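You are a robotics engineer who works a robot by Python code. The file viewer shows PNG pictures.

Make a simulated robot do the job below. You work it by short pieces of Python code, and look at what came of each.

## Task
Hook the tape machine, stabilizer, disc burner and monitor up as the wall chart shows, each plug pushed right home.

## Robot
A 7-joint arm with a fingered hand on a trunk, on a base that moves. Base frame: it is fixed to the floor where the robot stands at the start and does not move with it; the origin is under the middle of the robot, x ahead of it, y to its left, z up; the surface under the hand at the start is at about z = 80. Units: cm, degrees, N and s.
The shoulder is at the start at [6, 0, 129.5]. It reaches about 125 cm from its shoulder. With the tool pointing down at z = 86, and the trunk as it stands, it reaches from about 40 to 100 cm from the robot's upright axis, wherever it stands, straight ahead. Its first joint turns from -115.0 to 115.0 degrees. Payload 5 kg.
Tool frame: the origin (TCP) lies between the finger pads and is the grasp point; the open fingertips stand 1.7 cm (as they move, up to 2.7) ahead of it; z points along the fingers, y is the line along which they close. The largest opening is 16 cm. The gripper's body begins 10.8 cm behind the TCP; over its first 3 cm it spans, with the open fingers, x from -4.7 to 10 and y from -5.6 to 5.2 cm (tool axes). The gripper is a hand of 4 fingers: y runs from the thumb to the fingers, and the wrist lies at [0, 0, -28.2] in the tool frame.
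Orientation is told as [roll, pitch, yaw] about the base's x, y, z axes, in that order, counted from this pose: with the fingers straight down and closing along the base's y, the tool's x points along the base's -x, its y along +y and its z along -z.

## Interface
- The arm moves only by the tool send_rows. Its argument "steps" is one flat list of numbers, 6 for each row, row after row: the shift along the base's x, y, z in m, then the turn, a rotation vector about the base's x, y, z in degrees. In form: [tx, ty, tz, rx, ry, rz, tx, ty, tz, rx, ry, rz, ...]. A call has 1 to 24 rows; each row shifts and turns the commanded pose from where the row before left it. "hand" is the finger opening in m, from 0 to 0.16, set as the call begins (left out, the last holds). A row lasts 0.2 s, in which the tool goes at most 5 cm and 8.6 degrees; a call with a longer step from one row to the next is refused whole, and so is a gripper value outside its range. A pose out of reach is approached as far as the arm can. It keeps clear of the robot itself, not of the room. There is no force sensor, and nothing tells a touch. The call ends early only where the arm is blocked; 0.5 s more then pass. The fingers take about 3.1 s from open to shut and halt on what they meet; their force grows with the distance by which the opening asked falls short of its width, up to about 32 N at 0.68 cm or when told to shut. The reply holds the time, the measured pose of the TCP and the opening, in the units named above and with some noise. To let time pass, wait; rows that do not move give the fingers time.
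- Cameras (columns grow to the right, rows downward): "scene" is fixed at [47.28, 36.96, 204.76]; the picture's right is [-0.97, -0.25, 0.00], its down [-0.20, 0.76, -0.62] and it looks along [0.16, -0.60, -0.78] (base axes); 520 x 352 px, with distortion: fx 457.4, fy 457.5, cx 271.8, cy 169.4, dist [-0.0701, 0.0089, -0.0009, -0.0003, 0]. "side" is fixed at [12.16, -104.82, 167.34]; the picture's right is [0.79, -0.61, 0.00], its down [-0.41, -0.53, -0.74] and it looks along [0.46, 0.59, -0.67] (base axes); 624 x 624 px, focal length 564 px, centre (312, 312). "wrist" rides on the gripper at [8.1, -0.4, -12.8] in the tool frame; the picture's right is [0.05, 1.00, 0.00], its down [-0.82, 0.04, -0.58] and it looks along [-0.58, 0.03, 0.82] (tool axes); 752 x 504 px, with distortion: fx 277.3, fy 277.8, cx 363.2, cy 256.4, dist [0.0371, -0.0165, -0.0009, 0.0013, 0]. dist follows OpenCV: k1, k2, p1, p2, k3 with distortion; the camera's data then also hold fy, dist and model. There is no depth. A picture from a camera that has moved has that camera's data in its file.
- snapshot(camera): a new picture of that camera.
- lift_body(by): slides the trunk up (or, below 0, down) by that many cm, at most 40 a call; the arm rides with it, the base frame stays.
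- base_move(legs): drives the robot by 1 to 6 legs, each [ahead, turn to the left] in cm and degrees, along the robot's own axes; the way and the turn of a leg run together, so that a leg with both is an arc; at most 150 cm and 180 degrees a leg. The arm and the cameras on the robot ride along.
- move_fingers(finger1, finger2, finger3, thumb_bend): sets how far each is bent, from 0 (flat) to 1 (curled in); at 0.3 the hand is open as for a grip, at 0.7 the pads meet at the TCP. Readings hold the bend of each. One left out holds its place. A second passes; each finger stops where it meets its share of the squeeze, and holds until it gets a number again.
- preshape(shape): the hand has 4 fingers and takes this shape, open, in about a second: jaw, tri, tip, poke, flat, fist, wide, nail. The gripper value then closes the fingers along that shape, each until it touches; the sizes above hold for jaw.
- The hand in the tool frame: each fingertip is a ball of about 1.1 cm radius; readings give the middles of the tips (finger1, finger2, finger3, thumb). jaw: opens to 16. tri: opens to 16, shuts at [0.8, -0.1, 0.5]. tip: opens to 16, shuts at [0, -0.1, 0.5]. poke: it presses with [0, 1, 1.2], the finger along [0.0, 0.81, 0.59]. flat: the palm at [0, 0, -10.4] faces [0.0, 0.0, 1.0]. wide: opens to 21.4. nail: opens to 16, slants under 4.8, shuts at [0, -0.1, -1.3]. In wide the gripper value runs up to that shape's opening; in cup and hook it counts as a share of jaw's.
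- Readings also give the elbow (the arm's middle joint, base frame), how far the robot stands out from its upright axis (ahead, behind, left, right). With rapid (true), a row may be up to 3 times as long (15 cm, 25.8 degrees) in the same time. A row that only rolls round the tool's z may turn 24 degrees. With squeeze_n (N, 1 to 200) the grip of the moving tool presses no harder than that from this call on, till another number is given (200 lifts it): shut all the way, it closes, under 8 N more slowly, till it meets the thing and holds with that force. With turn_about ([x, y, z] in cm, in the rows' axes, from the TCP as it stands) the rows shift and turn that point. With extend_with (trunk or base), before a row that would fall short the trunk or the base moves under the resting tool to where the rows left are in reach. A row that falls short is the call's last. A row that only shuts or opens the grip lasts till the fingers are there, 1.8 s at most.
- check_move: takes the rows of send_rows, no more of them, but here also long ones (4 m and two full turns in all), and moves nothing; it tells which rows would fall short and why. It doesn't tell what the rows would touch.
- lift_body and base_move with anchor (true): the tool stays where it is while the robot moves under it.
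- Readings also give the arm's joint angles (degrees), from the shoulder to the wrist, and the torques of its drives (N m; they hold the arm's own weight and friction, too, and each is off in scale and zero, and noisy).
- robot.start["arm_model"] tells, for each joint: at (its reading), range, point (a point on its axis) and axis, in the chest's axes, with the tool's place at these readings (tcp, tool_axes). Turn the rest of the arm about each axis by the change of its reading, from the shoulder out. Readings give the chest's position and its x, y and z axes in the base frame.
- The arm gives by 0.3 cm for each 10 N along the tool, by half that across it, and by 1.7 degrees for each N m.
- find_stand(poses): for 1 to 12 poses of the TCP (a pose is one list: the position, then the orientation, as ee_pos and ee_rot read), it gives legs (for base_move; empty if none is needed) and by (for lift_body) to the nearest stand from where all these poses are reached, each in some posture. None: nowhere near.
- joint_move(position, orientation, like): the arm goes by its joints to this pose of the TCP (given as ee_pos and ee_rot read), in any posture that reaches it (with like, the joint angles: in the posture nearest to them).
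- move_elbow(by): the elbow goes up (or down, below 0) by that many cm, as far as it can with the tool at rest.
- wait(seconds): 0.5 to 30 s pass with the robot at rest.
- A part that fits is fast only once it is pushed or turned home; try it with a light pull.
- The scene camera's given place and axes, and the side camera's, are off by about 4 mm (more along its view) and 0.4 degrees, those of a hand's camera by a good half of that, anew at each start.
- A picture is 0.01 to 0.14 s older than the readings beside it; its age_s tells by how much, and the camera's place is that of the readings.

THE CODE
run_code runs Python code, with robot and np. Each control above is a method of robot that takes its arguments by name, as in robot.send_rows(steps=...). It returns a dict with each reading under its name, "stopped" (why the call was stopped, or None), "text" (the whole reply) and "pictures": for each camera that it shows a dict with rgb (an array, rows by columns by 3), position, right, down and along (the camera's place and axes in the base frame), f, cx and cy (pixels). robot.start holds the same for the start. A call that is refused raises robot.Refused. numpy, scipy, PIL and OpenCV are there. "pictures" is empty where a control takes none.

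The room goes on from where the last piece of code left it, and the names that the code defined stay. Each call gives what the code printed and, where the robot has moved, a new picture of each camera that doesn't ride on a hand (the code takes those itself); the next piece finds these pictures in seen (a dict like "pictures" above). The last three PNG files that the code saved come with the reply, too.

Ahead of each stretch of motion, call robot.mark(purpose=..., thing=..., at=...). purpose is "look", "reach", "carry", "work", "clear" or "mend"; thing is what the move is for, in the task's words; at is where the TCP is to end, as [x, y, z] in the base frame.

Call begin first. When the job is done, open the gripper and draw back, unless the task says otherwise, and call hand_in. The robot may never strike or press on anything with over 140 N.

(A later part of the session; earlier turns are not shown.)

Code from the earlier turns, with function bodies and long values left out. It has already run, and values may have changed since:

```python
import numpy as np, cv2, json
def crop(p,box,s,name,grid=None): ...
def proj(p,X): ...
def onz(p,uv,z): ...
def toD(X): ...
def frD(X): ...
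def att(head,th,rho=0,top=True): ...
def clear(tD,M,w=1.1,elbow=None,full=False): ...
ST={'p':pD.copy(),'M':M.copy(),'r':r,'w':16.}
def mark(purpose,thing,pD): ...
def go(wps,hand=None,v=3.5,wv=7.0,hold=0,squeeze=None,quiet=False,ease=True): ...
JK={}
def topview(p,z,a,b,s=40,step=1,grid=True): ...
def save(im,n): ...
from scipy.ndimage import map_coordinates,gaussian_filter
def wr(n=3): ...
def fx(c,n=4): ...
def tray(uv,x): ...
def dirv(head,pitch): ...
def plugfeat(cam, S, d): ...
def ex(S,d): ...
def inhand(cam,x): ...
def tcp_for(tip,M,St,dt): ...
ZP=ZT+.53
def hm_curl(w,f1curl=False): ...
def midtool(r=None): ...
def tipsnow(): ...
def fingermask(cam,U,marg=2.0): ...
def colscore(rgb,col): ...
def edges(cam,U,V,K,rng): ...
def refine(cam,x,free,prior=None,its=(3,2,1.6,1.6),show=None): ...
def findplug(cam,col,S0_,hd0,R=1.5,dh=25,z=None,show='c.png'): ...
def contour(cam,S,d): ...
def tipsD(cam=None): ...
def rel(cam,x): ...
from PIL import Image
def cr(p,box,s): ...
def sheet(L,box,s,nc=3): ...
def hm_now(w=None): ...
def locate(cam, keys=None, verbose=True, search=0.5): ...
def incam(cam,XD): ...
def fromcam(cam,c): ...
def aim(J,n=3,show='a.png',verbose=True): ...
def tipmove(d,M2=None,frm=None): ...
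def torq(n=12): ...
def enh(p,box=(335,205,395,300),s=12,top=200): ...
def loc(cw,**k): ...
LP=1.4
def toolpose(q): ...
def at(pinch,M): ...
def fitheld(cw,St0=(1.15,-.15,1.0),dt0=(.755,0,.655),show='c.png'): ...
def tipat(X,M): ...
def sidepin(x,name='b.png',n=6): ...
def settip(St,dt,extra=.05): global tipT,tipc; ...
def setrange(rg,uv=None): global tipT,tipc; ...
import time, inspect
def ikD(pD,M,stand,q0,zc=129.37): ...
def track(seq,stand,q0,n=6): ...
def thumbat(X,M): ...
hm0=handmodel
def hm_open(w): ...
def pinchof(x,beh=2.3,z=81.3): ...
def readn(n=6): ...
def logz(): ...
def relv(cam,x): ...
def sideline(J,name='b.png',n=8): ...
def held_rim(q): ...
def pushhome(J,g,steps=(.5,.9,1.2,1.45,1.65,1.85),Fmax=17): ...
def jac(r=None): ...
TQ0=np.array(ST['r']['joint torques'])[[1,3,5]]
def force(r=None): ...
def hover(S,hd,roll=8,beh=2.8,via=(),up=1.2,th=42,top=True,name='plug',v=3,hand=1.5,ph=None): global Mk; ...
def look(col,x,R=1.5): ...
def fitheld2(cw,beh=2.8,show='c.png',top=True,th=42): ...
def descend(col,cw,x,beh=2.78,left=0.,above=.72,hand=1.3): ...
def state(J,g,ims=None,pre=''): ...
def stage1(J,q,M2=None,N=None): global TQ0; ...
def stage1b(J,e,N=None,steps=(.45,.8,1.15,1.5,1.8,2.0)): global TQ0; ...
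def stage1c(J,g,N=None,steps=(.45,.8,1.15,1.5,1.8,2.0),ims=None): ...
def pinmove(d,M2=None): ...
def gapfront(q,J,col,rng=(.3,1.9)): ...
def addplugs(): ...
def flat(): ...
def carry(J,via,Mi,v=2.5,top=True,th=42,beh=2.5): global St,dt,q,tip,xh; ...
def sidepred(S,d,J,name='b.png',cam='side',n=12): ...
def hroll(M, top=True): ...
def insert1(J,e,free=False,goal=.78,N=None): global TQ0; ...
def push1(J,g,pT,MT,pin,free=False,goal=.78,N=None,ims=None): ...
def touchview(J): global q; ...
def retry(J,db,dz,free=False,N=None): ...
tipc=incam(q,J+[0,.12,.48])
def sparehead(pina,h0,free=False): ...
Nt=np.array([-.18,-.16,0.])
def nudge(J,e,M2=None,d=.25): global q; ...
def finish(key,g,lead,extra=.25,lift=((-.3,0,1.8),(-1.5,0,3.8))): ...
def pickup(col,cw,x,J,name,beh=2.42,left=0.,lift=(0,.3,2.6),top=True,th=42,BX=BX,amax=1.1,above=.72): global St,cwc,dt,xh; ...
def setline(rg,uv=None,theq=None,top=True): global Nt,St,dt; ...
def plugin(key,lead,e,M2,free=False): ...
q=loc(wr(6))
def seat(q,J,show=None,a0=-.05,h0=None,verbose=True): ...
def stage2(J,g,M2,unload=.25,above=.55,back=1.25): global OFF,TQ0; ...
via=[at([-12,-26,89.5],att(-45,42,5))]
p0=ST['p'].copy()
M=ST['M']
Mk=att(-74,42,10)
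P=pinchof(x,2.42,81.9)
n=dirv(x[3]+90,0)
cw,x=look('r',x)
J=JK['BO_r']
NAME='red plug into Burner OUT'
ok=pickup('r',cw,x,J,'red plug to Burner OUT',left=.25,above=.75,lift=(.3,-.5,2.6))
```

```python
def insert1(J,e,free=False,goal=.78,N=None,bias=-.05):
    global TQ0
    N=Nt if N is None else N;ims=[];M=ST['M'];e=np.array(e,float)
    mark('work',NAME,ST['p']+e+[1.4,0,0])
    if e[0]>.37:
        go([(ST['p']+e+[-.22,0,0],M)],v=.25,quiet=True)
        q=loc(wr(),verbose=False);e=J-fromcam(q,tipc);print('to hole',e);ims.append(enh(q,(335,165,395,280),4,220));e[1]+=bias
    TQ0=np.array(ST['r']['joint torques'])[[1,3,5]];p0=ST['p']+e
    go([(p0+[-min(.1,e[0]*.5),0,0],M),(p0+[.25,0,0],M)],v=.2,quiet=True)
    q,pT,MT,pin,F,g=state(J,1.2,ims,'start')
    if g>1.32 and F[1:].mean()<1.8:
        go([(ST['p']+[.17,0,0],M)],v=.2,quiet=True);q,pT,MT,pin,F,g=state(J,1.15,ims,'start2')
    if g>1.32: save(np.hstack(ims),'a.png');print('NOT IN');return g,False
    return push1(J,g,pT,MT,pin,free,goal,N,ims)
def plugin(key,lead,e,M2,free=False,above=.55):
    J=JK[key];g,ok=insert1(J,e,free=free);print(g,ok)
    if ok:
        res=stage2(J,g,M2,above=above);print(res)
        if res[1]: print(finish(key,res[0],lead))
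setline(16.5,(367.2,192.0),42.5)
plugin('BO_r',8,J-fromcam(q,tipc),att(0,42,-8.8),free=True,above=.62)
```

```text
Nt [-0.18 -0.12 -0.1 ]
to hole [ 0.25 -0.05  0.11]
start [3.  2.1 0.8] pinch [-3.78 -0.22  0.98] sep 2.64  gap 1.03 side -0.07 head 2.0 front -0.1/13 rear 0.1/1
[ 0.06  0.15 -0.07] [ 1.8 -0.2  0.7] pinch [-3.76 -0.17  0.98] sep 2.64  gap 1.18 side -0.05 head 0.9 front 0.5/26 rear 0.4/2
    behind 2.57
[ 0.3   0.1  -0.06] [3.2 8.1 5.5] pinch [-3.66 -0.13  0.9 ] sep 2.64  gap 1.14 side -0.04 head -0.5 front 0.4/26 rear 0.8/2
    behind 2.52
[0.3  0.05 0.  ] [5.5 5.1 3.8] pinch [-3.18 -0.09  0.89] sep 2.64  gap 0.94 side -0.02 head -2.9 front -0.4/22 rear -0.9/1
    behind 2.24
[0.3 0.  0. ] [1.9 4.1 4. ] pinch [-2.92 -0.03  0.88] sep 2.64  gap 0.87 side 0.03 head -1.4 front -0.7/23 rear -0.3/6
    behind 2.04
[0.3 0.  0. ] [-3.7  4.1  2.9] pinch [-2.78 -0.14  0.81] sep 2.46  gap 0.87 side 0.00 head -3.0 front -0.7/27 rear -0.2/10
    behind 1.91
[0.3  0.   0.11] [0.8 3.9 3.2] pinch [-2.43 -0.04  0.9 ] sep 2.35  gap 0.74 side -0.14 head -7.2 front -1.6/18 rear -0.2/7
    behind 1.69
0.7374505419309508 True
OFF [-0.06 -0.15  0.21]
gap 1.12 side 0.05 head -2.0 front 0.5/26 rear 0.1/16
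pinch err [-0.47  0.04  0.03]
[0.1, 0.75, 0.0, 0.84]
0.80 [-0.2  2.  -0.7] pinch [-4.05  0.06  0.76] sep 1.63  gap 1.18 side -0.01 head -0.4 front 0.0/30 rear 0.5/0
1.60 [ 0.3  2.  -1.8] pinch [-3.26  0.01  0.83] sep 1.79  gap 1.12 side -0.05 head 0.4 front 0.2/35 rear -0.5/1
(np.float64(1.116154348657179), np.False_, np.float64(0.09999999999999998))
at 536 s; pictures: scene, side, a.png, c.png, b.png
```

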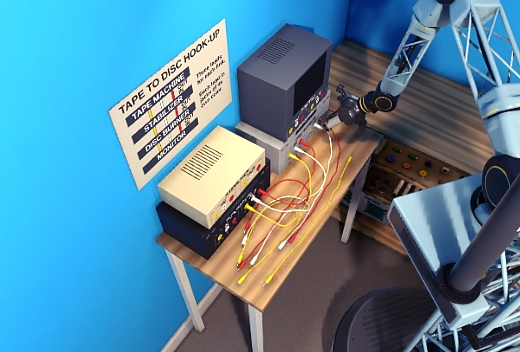

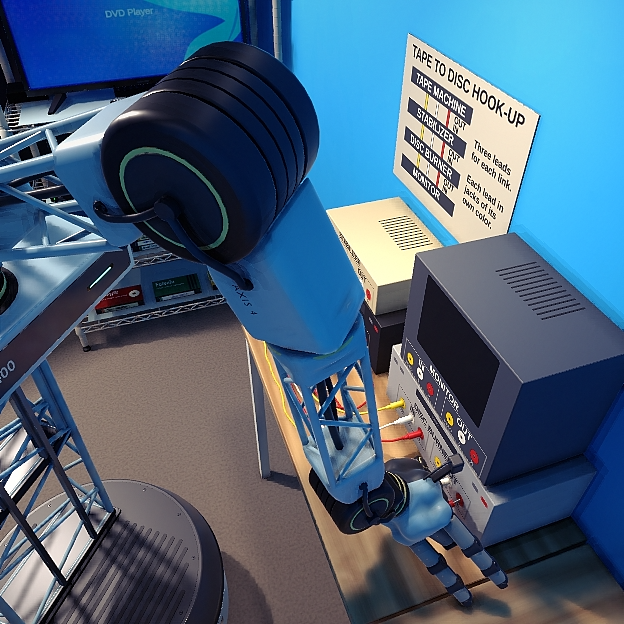

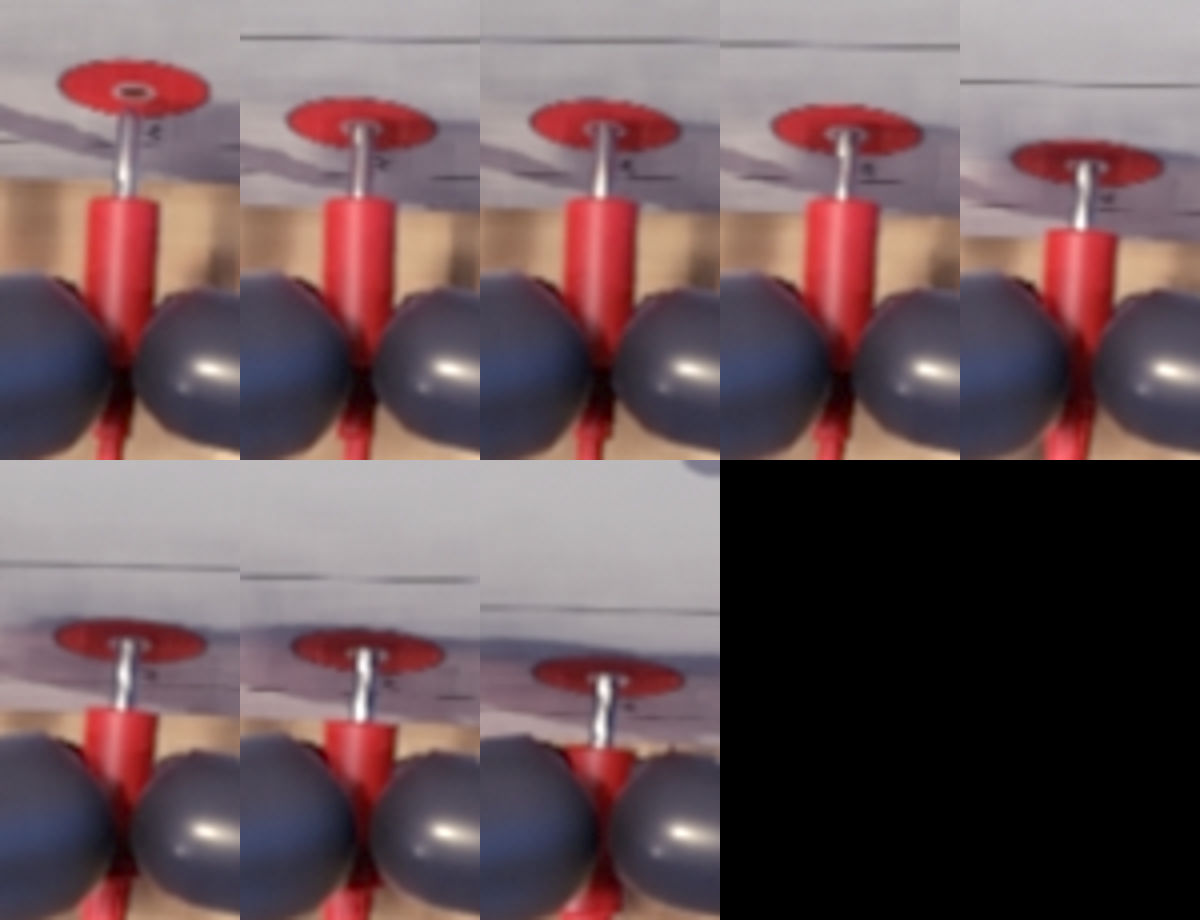

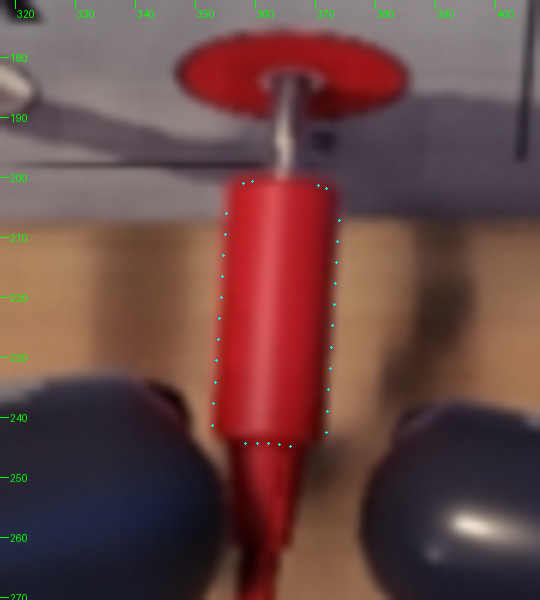

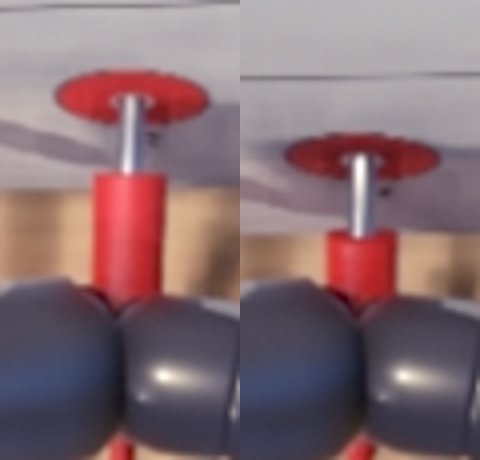

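```python
q=loc(wr(6));sidepred(J+[-1.1,0,0],np.array([1.,0,0]),J,n=16);save(enh(q,(320,180,410,310),7,220),'a.png');print(tipsD(q));logz()
cs=fx('side',8);u=proj(cs,frD(J))[0].astype(int);crop(cs,(u[0]-70,u[1]-50,u[0]+40,u[1]+60),7,'c.png')
```

```text
locate ['BI_r', 'BO_y', 'BO_r'] shift [-0.02 -0.06  0.02] rot [-0.01  0.    0.01] rms px 0.02
side px per cm z [ 1.1  -3.29]
[[ -1.57 -42.05  85.7 ]
 [ -3.52 -29.83  85.26]
 [ -6.07 -41.46  81.6 ]
 [ -3.65 -28.08  85.67]]
err [ 0.07 -0.17  0.23] rot [ 0.02 -0.01 -0.43] tq [-44.79  -5.03   0.14  -1.2 ] z f/t 85.23 85.65 tips [ 0.    0.62 -1.25] [-0.01 -1.17 -1.45] w 12.63
at 537 s; pictures: b.png, a.png, c.png
```

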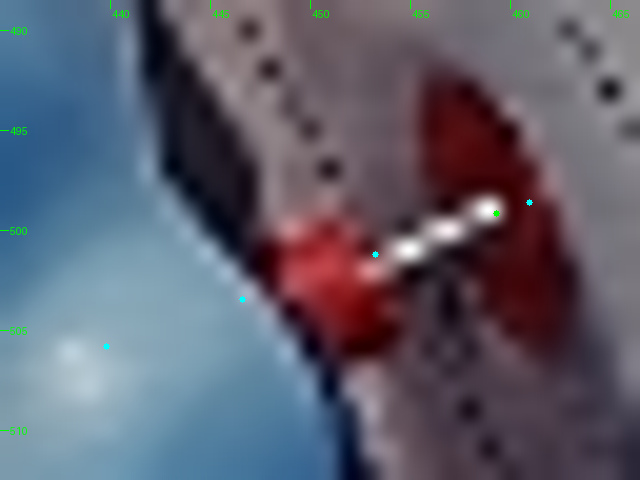

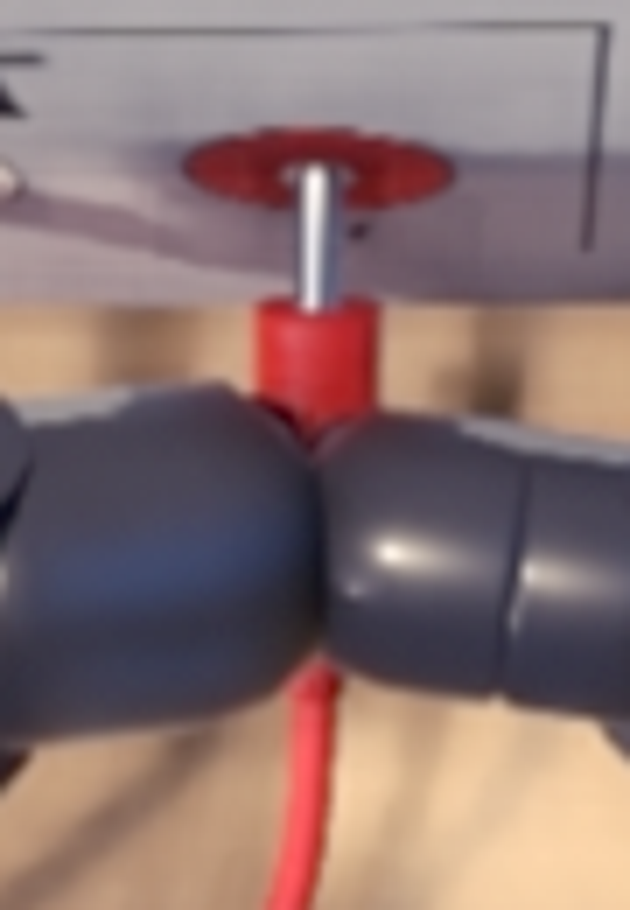

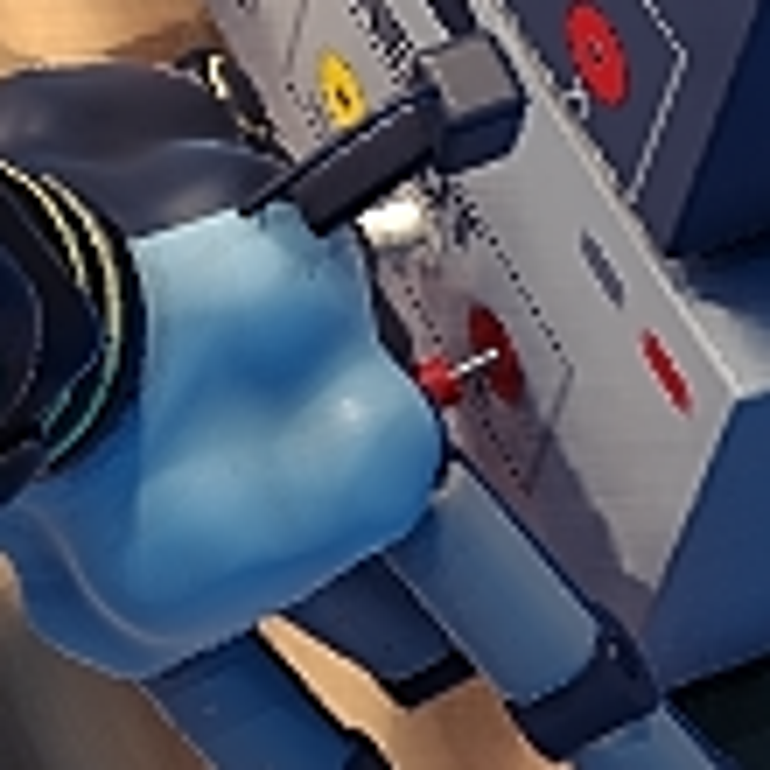

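```python
mark('mend',NAME,ST['p']+[-1.5,0,.3])
M=ST['M'];go([(ST['p']+[0,0,.5],M)],v=.3,quiet=True)
ST['r']=robot.send_rows(steps=[0.]*6,hand=.014,squeeze_n=200);ST['w']=1.4
OFF=np.array([0,-.15,.22])
M2=att(0,48,-4);go([at(J+[-4.9,.1,1.2],M2)],v=.6,wv=3,quiet=True)
q=loc(wr(6));print(tipsD(q))
def fitsag(q,J,g0=1.15,p0=10,show='a.png',use_side=None):
    def prior(xx):
        d=dirv(xx[3],xx[4]);h=xx[:3]+d*(J[0]+.1-xx[0])/d[0];return (h-J)[1:]/.03
    best=None
    for p in (p0-8,p0,p0+8):
        S=J+[.1,0,0]-dirv(0,p)*(g0+.1);x,sd,info=refine(q,[*S,0,p],[0,1,2,3,4],prior=prior,its=(4,3,2,1.6,1.6),show=show);print(x-[*J,0,0],sd[4],info)
    return x
xs=fitsag(q,J);sidepred(xs[:3],dirv(xs[3],xs[4]),J,n=16)
```

```text
locate ['BI_r', 'BO_y', 'BO_r'] shift [-0.14 -0.07  0.17] rot [0.   0.02 0.07] rms px 0.04
[[ -3.37 -41.71  87.06]
 [ -5.04 -30.79  85.41]
 [ -7.39 -41.39  82.71]
 [ -5.18 -27.16  85.91]]
[ -1.37  -0.11   0.32   1.73 -12.27] 0.9449758676487758 {'body': 0.25, 'apex': -0.05, 'rel': -0.51, 'pin': 0.2, 'front': 0.05}
[ -1.37  -0.05   0.32   1.91 -12.34] 0.9392724447040872 {'body': 0.23, 'apex': 0.02, 'rel': -0.5, 'pin': 0.56, 'front': -0.04}
[-1.23 -0.03 -0.57  1.61 23.3 ] 0.0001365836159712921 {'body': 0.24, 'rear': 1.21, 'apex': 0.08, 'rel': 0.19, 'pin': 0.46, 'front': -0.08}
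side px per cm z [ 1.1  -3.29]
at 540 s; pictures: scene, side, a.png, b.png
```

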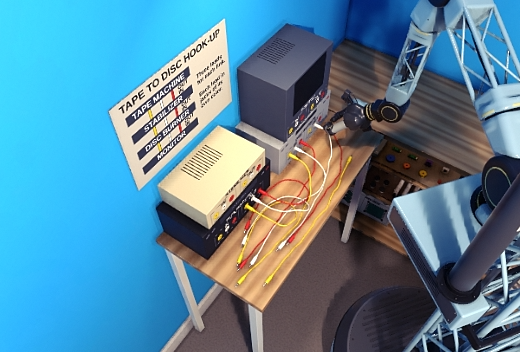

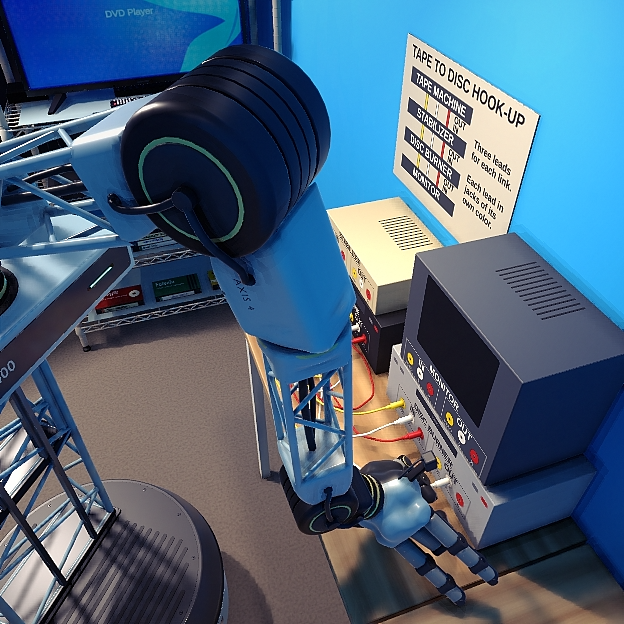

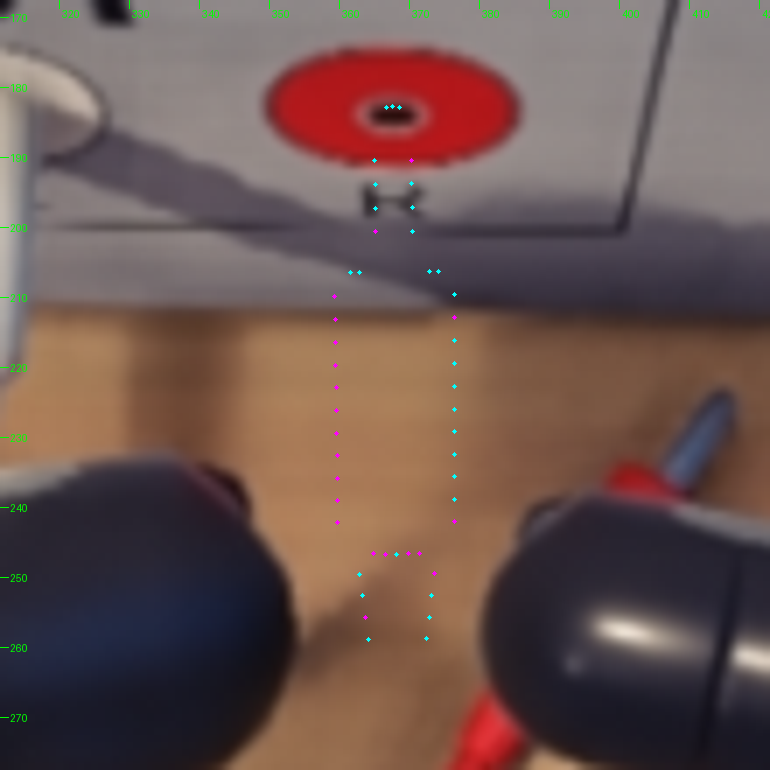

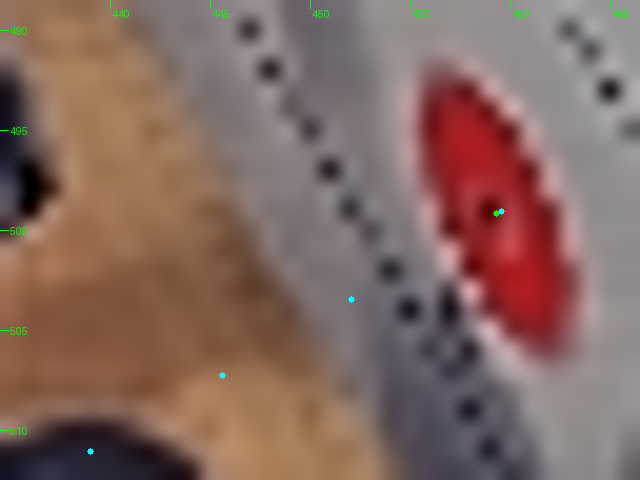

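```python
MISH=['BO_r red plug slid out of jack mouth and fell 4 cm to desk','spare finger pressed burner corner ~15 N (not moved)','BI_y yellow laid down and regripped']
A=toD(onz(q,(414.5,223.5),ZP));B=toD(onz(q,(379,275.5),ZP));print(A,B,np.linalg.norm(A-B))
d=(A-B)/np.linalg.norm(A-B);hd=np.degrees(np.arctan2(d[1],d[0]));x=np.array([*(A-d*LP),hd,0]);print(x)
for h in (-25,-33,-40): print(h,clear(*at(pinchof(x,2.42),att(h,42,8)),1.5,full=True)[:6])
save(q['rgb'],'a.png')
```

```text
[ -1.37 -32.41  80.61] [ -5.28 -29.88  80.61] 4.654621167432922
[ -2.54 -31.65  80.61 -32.86   0.  ]
-25 [('thumb/table', -0.4), ('f2/table', -0.1), ('f3/table', -0.1), ('thumb/BO_w', 0.5), ('thumb/burn', 1.8), ('cam/mon', 3.0)]
-33 [('thumb/table', -0.4), ('f2/table', -0.1), ('f3/table', -0.1), ('thumb/BO_w', 0.4), ('thumb/burn', 1.3), ('cam/mon', 2.7)]
-40 [('thumb/table', -0.4), ('f2/table', -0.1), ('f3/table', -0.1), ('thumb/BO_w', 0.3), ('thumb/burn', 0.8), ('cam/mon', 2.3)]
at 540 s; pictures: a.png
```

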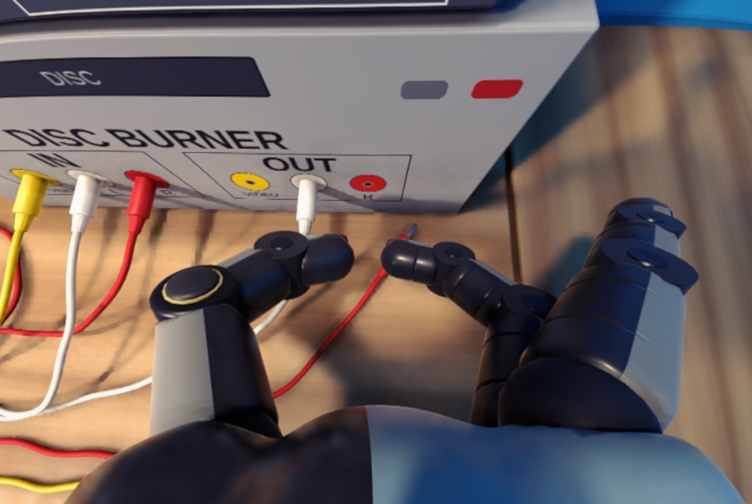

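```python
OFF=np.array([0,-.15,.25]);Mq=att(0,42,4)
wp=[thumbat([-4.6,-29.3,85.0],Mq),thumbat([-3.7,-29.0,83],Mq),thumbat([-3.7,-29.0,81.7],Mq)]
wp2=[thumbat([-5.2,-31.4,81.7],att(-8,42,5)),thumbat([-7.4,-34.3,81.7],att(-22,42,6))]
handmodel=lambda w:hm_open(w)
for w in wp+wp2: print(clear(*w,10,full=True)[:4])
handmodel=hm0
mark('mend','fallen red plug',wp2[-1][0])
go([(ST['p']+[-.8,-1.2,1.6],att(0,45,0))],v=1,quiet=True)
go([thumbat([-5.2,-29.6,86.6],Mq)],hand=10,v=.9,hold=2,quiet=True);print(tipsD())
go(wp,v=1.2,quiet=True);logz();save(wr()['rgb'],'a.png')
go(wp2,v=1.1,wv=4,quiet=True);logz()
cw=wr();save(cw['rgb'],'b.png');save(topview(cw,80.5,(-18,0),(-46,-22),s=30,step=2),'c.png')
```

```text
[('thumb/BO_w', 1.9), ('thumb/burn', 2.9), ('thumb/table', 3.3), ('f2/table', 4.3)]
[('thumb/BO_w', 0.9), ('thumb/table', 1.3), ('thumb/burn', 2.0), ('f2/table', 2.3)]
[('thumb/table', -0.0), ('f2/table', 1.0), ('f3/table', 1.0), ('thumb/BO_w', 1.1)]
[('thumb/table', -0.0), ('f2/table', 1.2), ('f3/table', 1.3), ('thumb/BO_w', 3.4)]
[('thumb/table', -0.0), ('f2/table', 1.4), ('f3/table', 1.7), ('f1/table', 5.6)]
[[ -4.12 -48.23  90.91]
 [ -4.91 -42.01  86.84]
 [ -8.59 -48.46  87.02]
 [ -4.89 -29.73  86.26]]
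err [ 0.3  -0.07 -0.03] rot [ 0.2   0.09 -0.5 ] tq [-45.5   -4.82   0.2   -1.1 ] z f/t 81.95 81.38 tips [-0.1   6.05  0.65] [-0.02 -6.3   0.39] w 9.72
err [ 0.08 -0.27  0.16] rot [ 0.57 -0.05 -0.17] tq [-43.3   -2.89   0.42  -1.31] z f/t 82.66 81.61 tips [0.04 6.11 0.61] [-0.02 -6.3   0.39] w 9.73
at 548 s; pictures: scene, side, a.png, b.png, c.png
```

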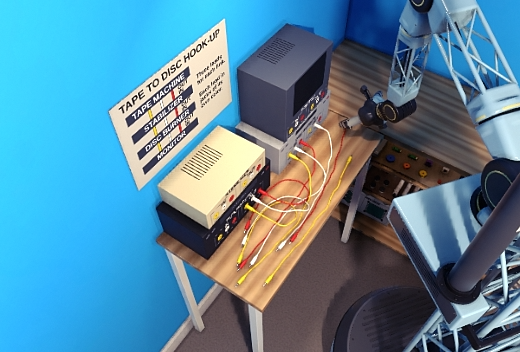

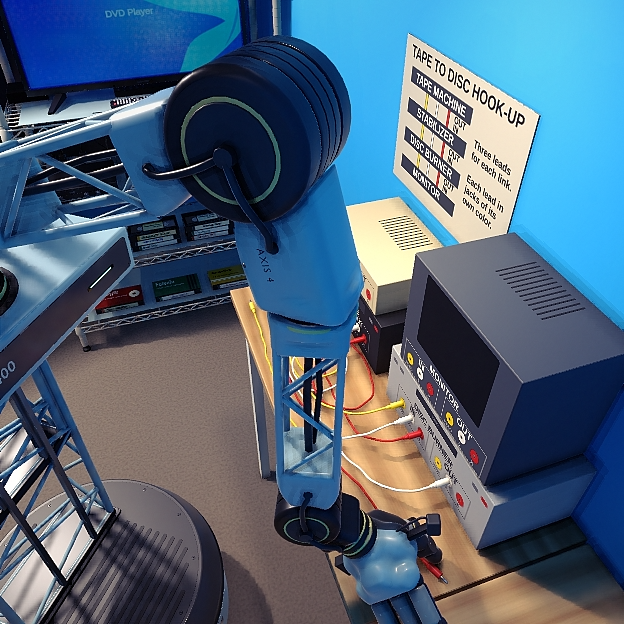

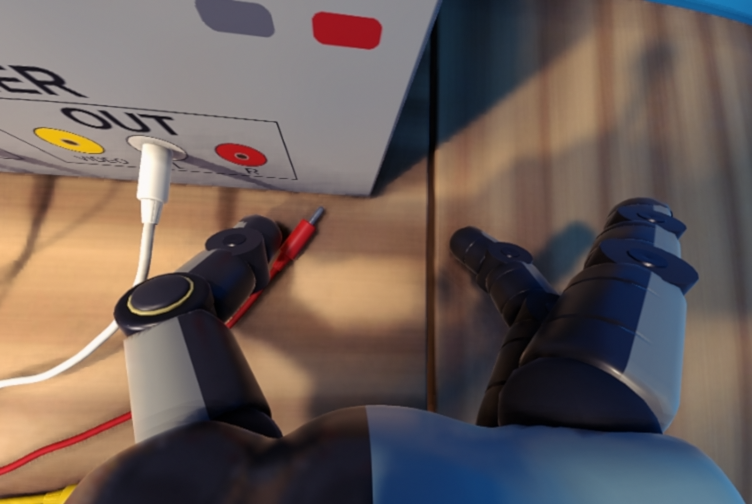

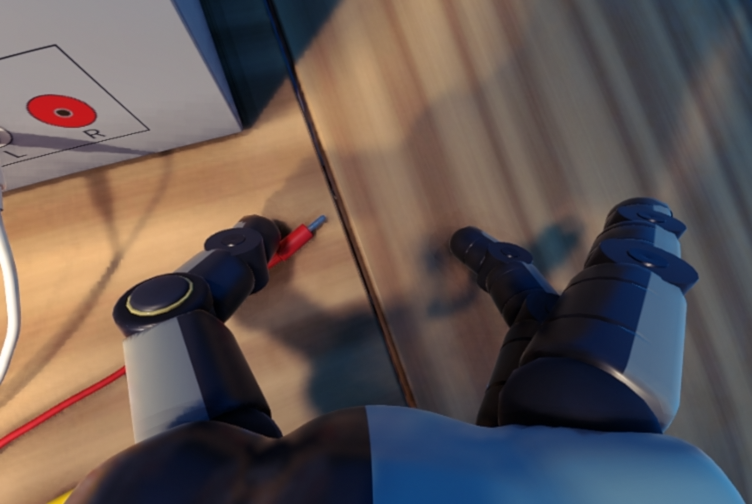

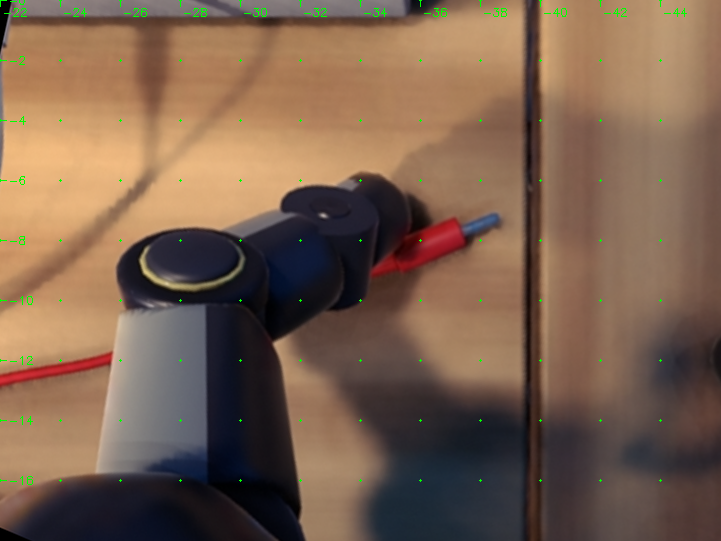

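```python
x=findplug(cw,'r',(-7.75,-37.3),-70)
go([thumbat([-6.6,-34.1,82.3],att(-22,42,6)),thumbat([-6.2,-33.5,85.5],att(-28,42,7))],v=1.2,quiet=True)
cs=fx('side',4);cw=wr();x=findplug(cw,'r',x[:2],x[3],R=2.5)
OFF=np.array([.1,-.1,.2])
hd=max(x[3],-68);x=hover(x[:2],hd,roll=9,name='red plug',ph=x[3],beh=2.45,v=1.5)
if x is not None:
    cw,x=look('r',x);save(cw['rgb'],'b.png')
```

```text
plug r [ -7.73 -37.32  80.61 -67.55   0.  ] score 0.84 {'body': 0.11, 'rear': -1.48, 'apex': -0.24, 'rel': -0.06, 'pin': 0.01, 'front': 0.11}
plug r [ -7.27 -37.19  80.61 -68.33   0.  ] score 0.95 {'body': -0.0, 'rear': -0.15, 'apex': -0.15, 'rel': -0.25, 'pin': 0.2, 'front': 0.16}
(9, [('thumb/table', 0.8), ('f2/table', 1.2), ('f3/table', 1.4), ('thumb/burn', 1.4), ('thumb/BO_w', 1.4), ('palm/BO_w', 3.4)])
err [ 0.17 -0.09  0.12] rot [ 0.03  0.08 -0.35] tq [-45.92  -3.67   0.08  -1.43] z f/t 82.82 82.28 tips [ 0.04  1.43 -1.41] [-0.01 -2.12 -1.48] w 1.58
plug r [ -7.3  -37.06  80.61 -69.42   0.  ] score 0.95 {'body': -0.14, 'rear': 0.09, 'apex': -0.41, 'rel': 0.0, 'pin': -0.32, 'front': 0.39}
rel (behind,left,above) [2.45 0.15 1.97]
at 552 s; pictures: scene, side, c.png, b.png
```

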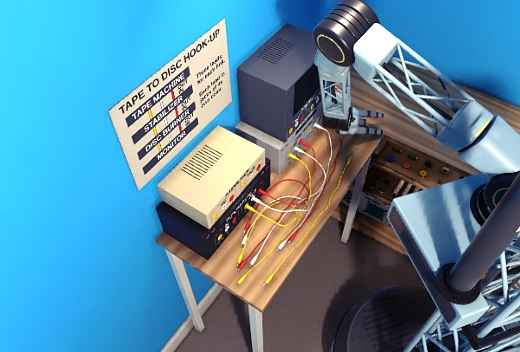

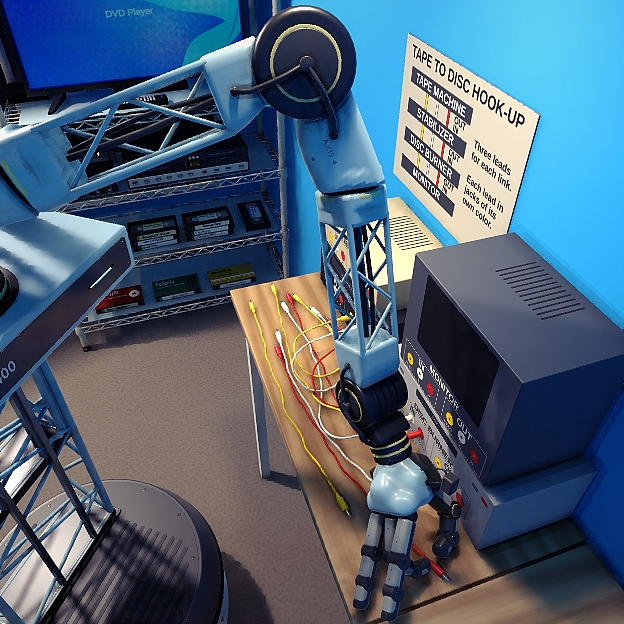

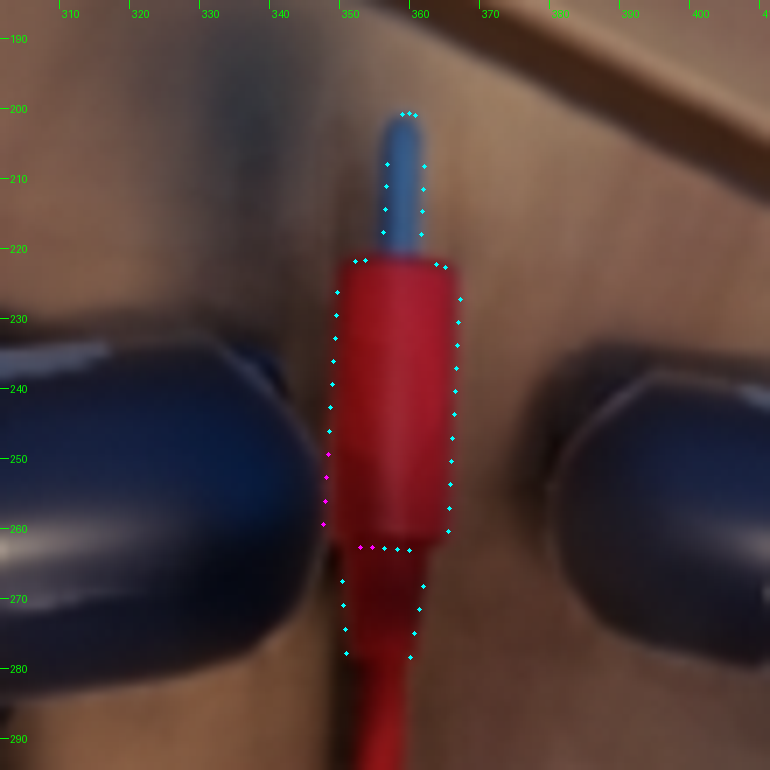

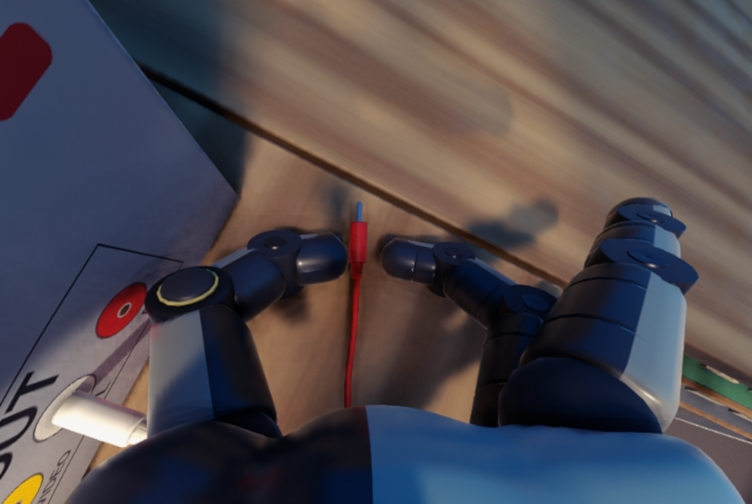

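```python
NT0=np.array([-.18,-.14,-.02]);Nt=NT0.copy()
ok=pickup('r',cw,x,J,'red plug to Burner OUT',above=.75,lift=(-1,-.3,2.6))
if ok:
    OFF=np.array([.1,0,.28])
    carry(J,[at([-10,-33,86.5],att(-42,42,3)),at([-8,-29.8,87],att(-10,43,-6))],att(2,43,-8))
else: Image.open('d.png').save('a.png')
```

```text
err [ 0.15 -0.22  0.4 ] rot [ 0.02 -0.1  -0.32] tq [-42.24  -1.14   0.26  -0.5 ] z f/t 81.75 81.36 tips [-0.01  1.75 -1.22] [ 0.01 -1.89 -1.44] w 1.36
plug r [ -7.22 -37.08  80.61 -69.3    0.  ] score 0.88 {'body': -0.13, 'rear': -0.06, 'apex': -0.38, 'rel': 0.33, 'pin': -0.34, 'front': 0.3}
rel (behind,left,above) [ 2.34 -0.24  1.02]
err [ 0.05 -0.08  0.41] rot [ 0.08  0.19 -0.32] tq [-42.31  -2.64   0.04  -0.73] z f/t 81.61 81.56 tips [ 0.02  1.07 -1.12] [ 0.06 -1.53 -1.58] w 0.3
desk range 16.24
bend [0.03, 0.74, 0.02, 0.86]
held [ -8.75 -37.55  82.9  -70.19   0.62] {'body': -0.01, 'rear': 0.59, 'apex': 0.0, 'rel': -0.19, 'pin': 0.01, 'front': 0.08} 
  St [ 1.07 -0.07  1.09] nail behind 1.67 theta_eq 41.6 yaw 1.8
tip range 16.42 [[367.48 196.2 ]]
sep 2.6
(13, [('f3/table', 0.6), ('thumb/BO_w', 0.9), ('thumb/table', 2.7), ('f2/table', 2.9), ('f2/burn', 3.1), ('thumb/burn', 3.2)])
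err [ 0.15 -0.16  0.16] rot [-0.13 -0.01 -0.42] tq [-46.5   -3.99   0.21  -1.57] z f/t 85.26 85.97 tips [ 0.02  1.07 -1.12] [ 0.06 -1.53 -1.58] w 12.84
locate ['BI_r', 'BO_y', 'BO_r'] shift [-0.01 -0.17  0.07] rot [ 0.   -0.    0.02] rms px 0.04
to hole [0.71 0.27 0.04]
side px per cm z [ 1.1  -3.29]
at 561 s; pictures: scene, side, c.png, a.png, b.png
```

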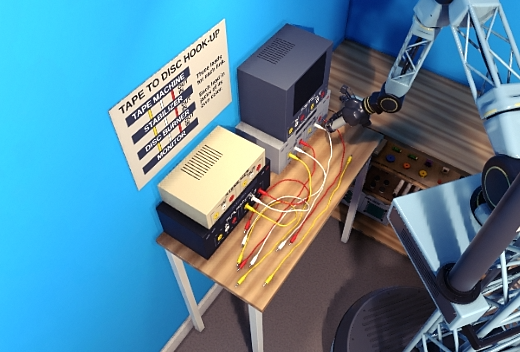

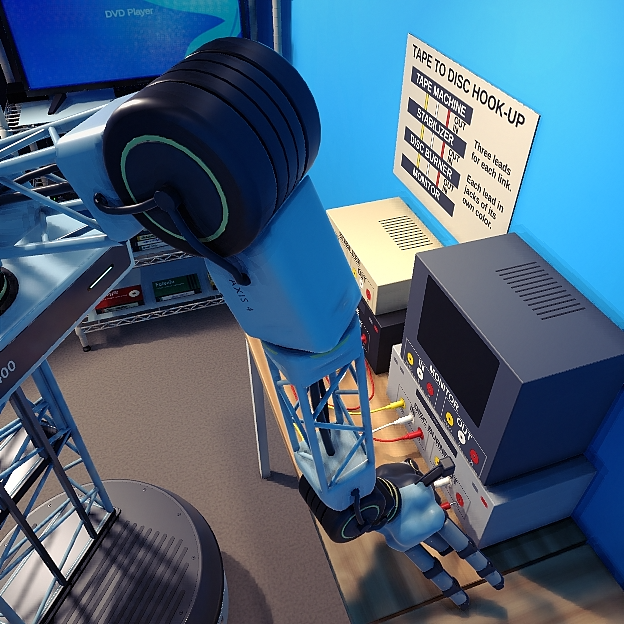

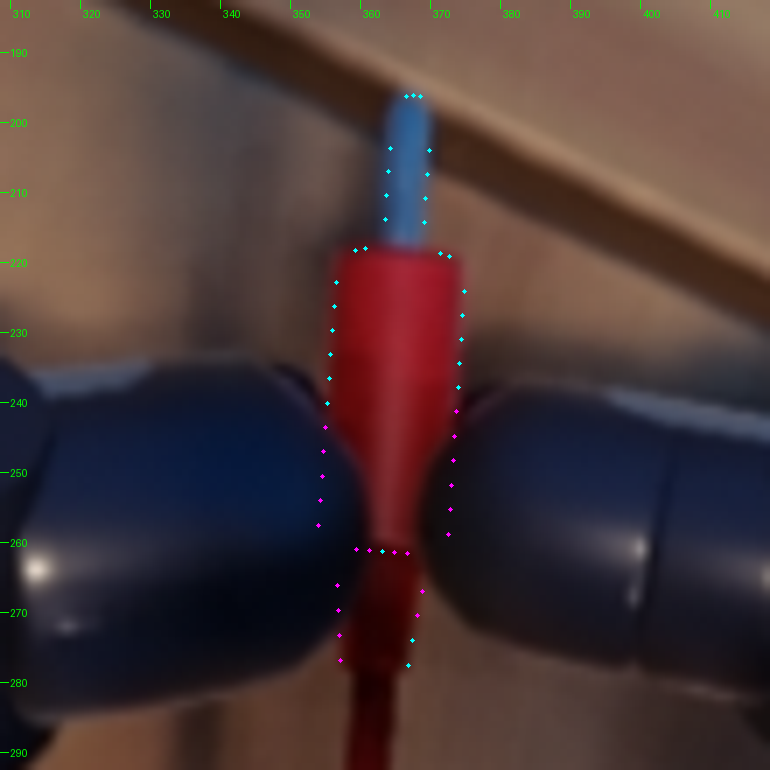

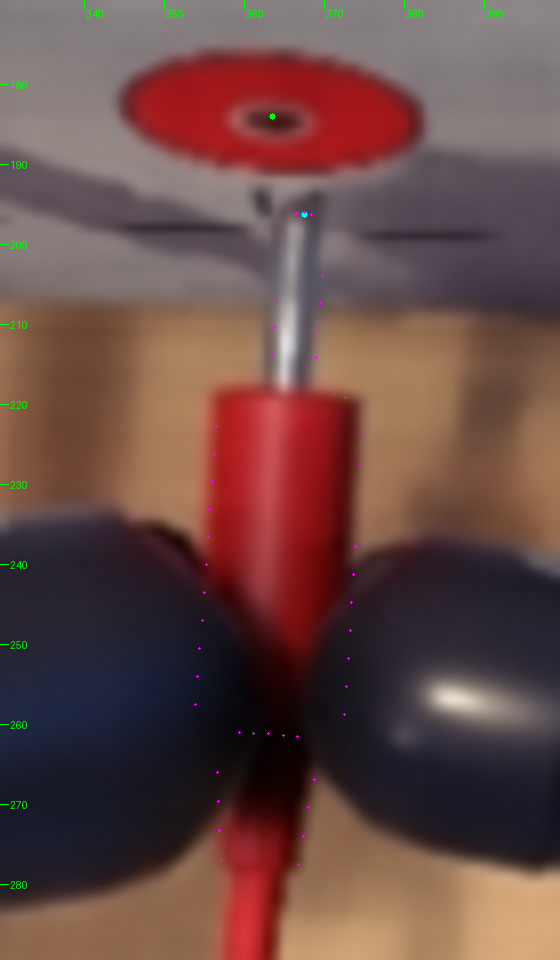

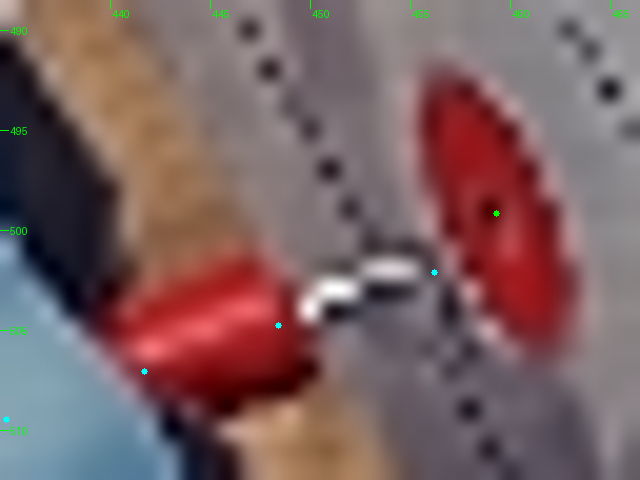

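```python
def gapedge(q,J,N):
    pT,MT=toolpose(q);n=pT+MT@N;out=[]
    g=np.arange(-.2,J[0]-n[0]-.25,.02)[::-1];bb=J[1]+(n[1]-J[1])*g/(J[0]-n[0])
    U=proj(q,frD(np.c_[J[0]-g,bb,np.full(len(g),J[2]+.43)]));U0=proj(q,frD(np.c_[J[0]-g,bb,np.full(len(g),J[2])]))
    sm=gaussian_filter(q['rgb'].astype(float),(.6,.6,0))
    for du in (-5,5):
        im=np.stack([map_coordinates(sm[...,c],[U[:,1],U0[:,0]+du],order=1) for c in range(3)],-1)
        gr=np.linalg.norm(np.gradient(im,axis=0),axis=1)/np.abs(np.gradient(U[:,1]));ok=gr>max(14,.5*gr[g>.5].max())
        if not ok.any(): out.append(np.nan);continue
        i=np.argmax(ok);j=i+gr[i:i+9].argmax();out.append(g[j])
    return np.round(out,2)
def state1(J,N,ims,pre=''):
    q=loc(wr(),verbose=False);pT,MT=toolpose(q);pin=pT+MT@midtool();F=force();t=ST['r']['fingertips'];ge=gapedge(q,J,N);g=np.nanmax(ge)
    print(pre,F,'pinch',pin-J,'nail',(pT+MT@N-J)[1:],'sep %.2f'%(t[1][1]-t[3][1]),'gap',ge,'behind %.2f'%(J[0]-g-pin[0]));ims.append(enh(q,(335,165,395,280),4,220));return q,pT,MT,pin,F,g
def mosaic(ims,name='a.png'): save(np.vstack([np.hstack((ims+[ims[0]*0]*5)[k:k+5]) for k in range(0,len(ims),5)]),name)
def push1(J,g,pT,MT,pin,free=False,goal=.78,N=None,ims=None,dth=4,up=.06,top=True):
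    N=Nt if N is None else N;ims=[] if ims is None else ims;h0,th,ro=hroll(ST['M'],top);th+=dth;beh0=J[0]-g-pin[0]
    for i in range(7):
        n=pT+MT@N;c=J+[0,0,up]-n;c[0]=0;big=np.abs(c).max()>.13
        c=np.where(np.abs(c)>.05,c*.8,0);c[0]=.05 if (i==0 or (big and i<2)) else .28
        M=att(sparehead(pin[0]+c[0]+.1,h0,free),th,ro,top)
        go([(ST['p']+ST['M']@N+c-M@N,M)],v=.2,wv=1.5,quiet=True)
        q,pT,MT,pin,F,g=state1(J,N,ims,str(c));beh=J[0]-g-pin[0]
        if g<goal or beh0-beh>.45 or F[1:].mean()>15: break
    mosaic(ims);return g,g<goal+.05
def insert1(J,e,free=False,goal=.78,N=None,bias=-.05,**k):
    global TQ0
    N=Nt if N is None else N;ims=[];M=ST['M'];e=np.array(e,float)
    mark('work',NAME,ST['p']+e+[1.4,0,0])
    if e[0]>.37:
        go([(ST['p']+e+[-.22,0,0],M)],v=.25,quiet=True)
        q=loc(wr(),verbose=False);e=J-fromcam(q,tipc);print('to hole',e);ims.append(enh(q,(335,165,395,280),4,220));e[1]+=bias
    TQ0=np.array(ST['r']['joint torques'])[[1,3,5]];p0=ST['p']+e
    go([(p0+[-min(.1,e[0]*.5),0,0],M),(p0+[.25,0,0],M)],v=.2,quiet=True)
    q,pT,MT,pin,F,g=state1(J,N,ims,'start')
    if g>1.3 and F[1:].mean()<1.8:
        go([(ST['p']+[.17,0,0],M)],v=.2,quiet=True);q,pT,MT,pin,F,g=state1(J,N,ims,'start2')
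    if g>1.32: mosaic(ims);print('NOT IN');return g,False
    return push1(J,g,pT,MT,pin,free,goal,N,ims,**k)
setline(16.34,(367.2,195.8),42)
g,ok=insert1(J,J-fromcam(q,tipc),free=True);print(g,ok)
q=loc(wr());sidepred(J+[-g,0,0],np.array([1.,0,0]),J)
```

```text
Nt [-0.15 -0.14 -0.13]
to hole [ 0.19 -0.04 -0.04]
start [5.9 5.3 3.2] pinch [-3.6  -0.07  0.94] nail [ 0.   -0.08] sep 2.60 gap [2.64 1.28] behind 0.96
NOT IN
2.64 False
locate ['BI_r', 'BO_y', 'BO_r'] shift [-0.04 -0.01  0.03] rot [0.04 0.01 0.07] rms px 0.06
side px per cm z [ 1.1  -3.29]
at 564 s; pictures: scene, side, a.png, b.png
```

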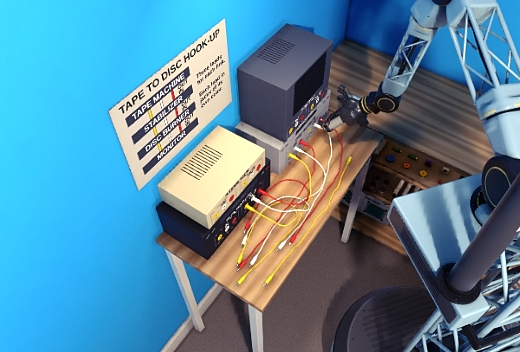

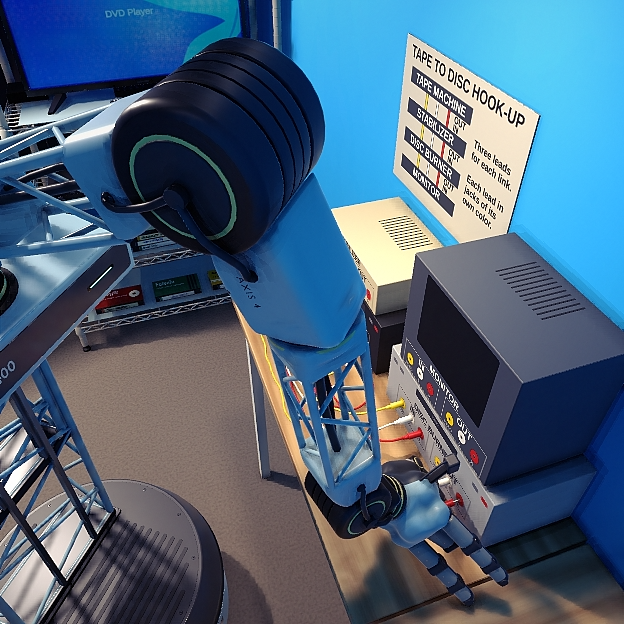

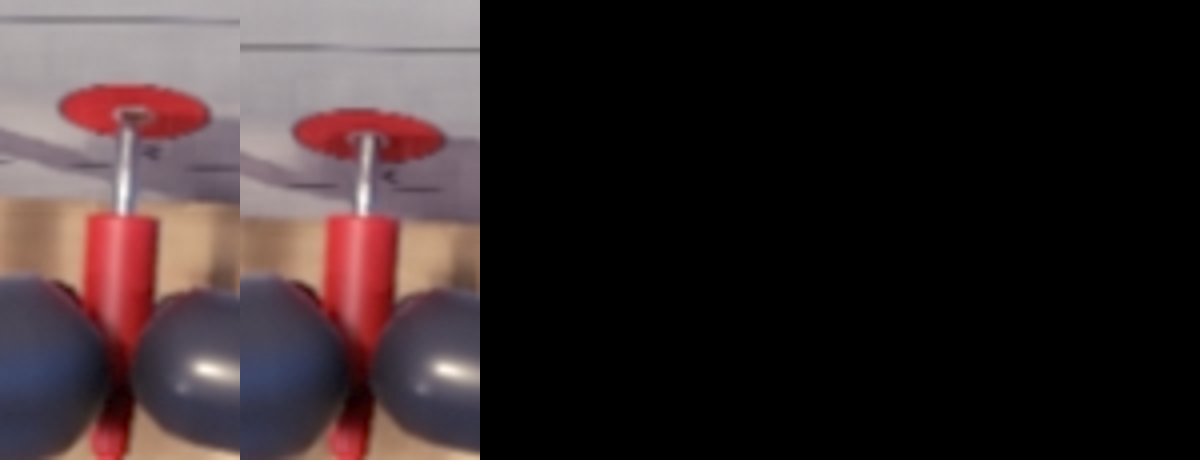

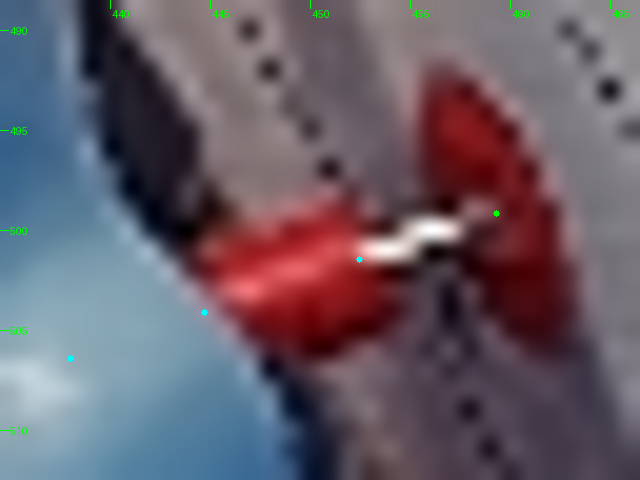

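```python
exec(inspect.getsource(gapedge).replace('J[0]-n[0]-.25','min(1.9,J[0]-n[0]-.6)'))
def state1(J,N,ims,pre=''):
    q=loc(wr(),verbose=False);pT,MT=toolpose(q);pin=pT+MT@midtool();F=force();t=ST['r']['fingertips'];ge=gapedge(q,J,N)
    g=np.nanmean(ge) if abs(ge[0]-ge[1])<.15 else (np.nanmax(ge) if np.nanmax(ge)<1.5 else np.nanmin(ge))
    print(pre,F,'pinch',pin-J,'nail',(pT+MT@N-J)[1:],'sep %.2f'%(t[1][1]-t[3][1]),'gap',ge,'behind %.2f'%(J[0]-g-pin[0]));ims.append(enh(q,(335,165,395,280),4,220));return q,pT,MT,pin,F,g
ims=[];q,pT,MT,pin,F,g=state1(J,Nt,ims)
if g<1.35:
    g,ok=push1(J,g,pT,MT,pin,True,.78,Nt,ims);print(g,ok)
    sidepred(J+[-g,0,0],np.array([1.,0,0]),J)
```

```text
[5.9 5.3 3.2] pinch [-3.6  -0.07  0.94] nail [ 0.   -0.08] sep 2.60 gap [1.26 1.28] behind 2.33
[0.05 0.   0.11] [2.9 3.8 3.5] pinch [-3.59 -0.14  0.95] nail [-0.07 -0.03] sep 2.60 gap [1.18 1.18] behind 2.41
[0.28 0.06 0.07] [5.9 2.7 5.8] pinch [-3.46 -0.09  0.95] nail [-0.04  0.  ] sep 2.57 gap [1.12 1.18] behind 2.31
[0.28 0.   0.05] [1.5 2.9 3.3] pinch [-3.13 -0.02  0.97] nail [0.03 0.02] sep 2.57 gap [1.12 1.18] behind 1.98
[0.28 0.   0.  ] [-0.1  4.1  4.1] pinch [-2.93 -0.07  1.  ] nail [-0.01  0.  ] sep 2.56 gap [1.1  1.16] behind 1.80
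1.13 False
side px per cm z [ 1.1  -3.29]
at 568 s; pictures: scene, side, a.png, b.png
```

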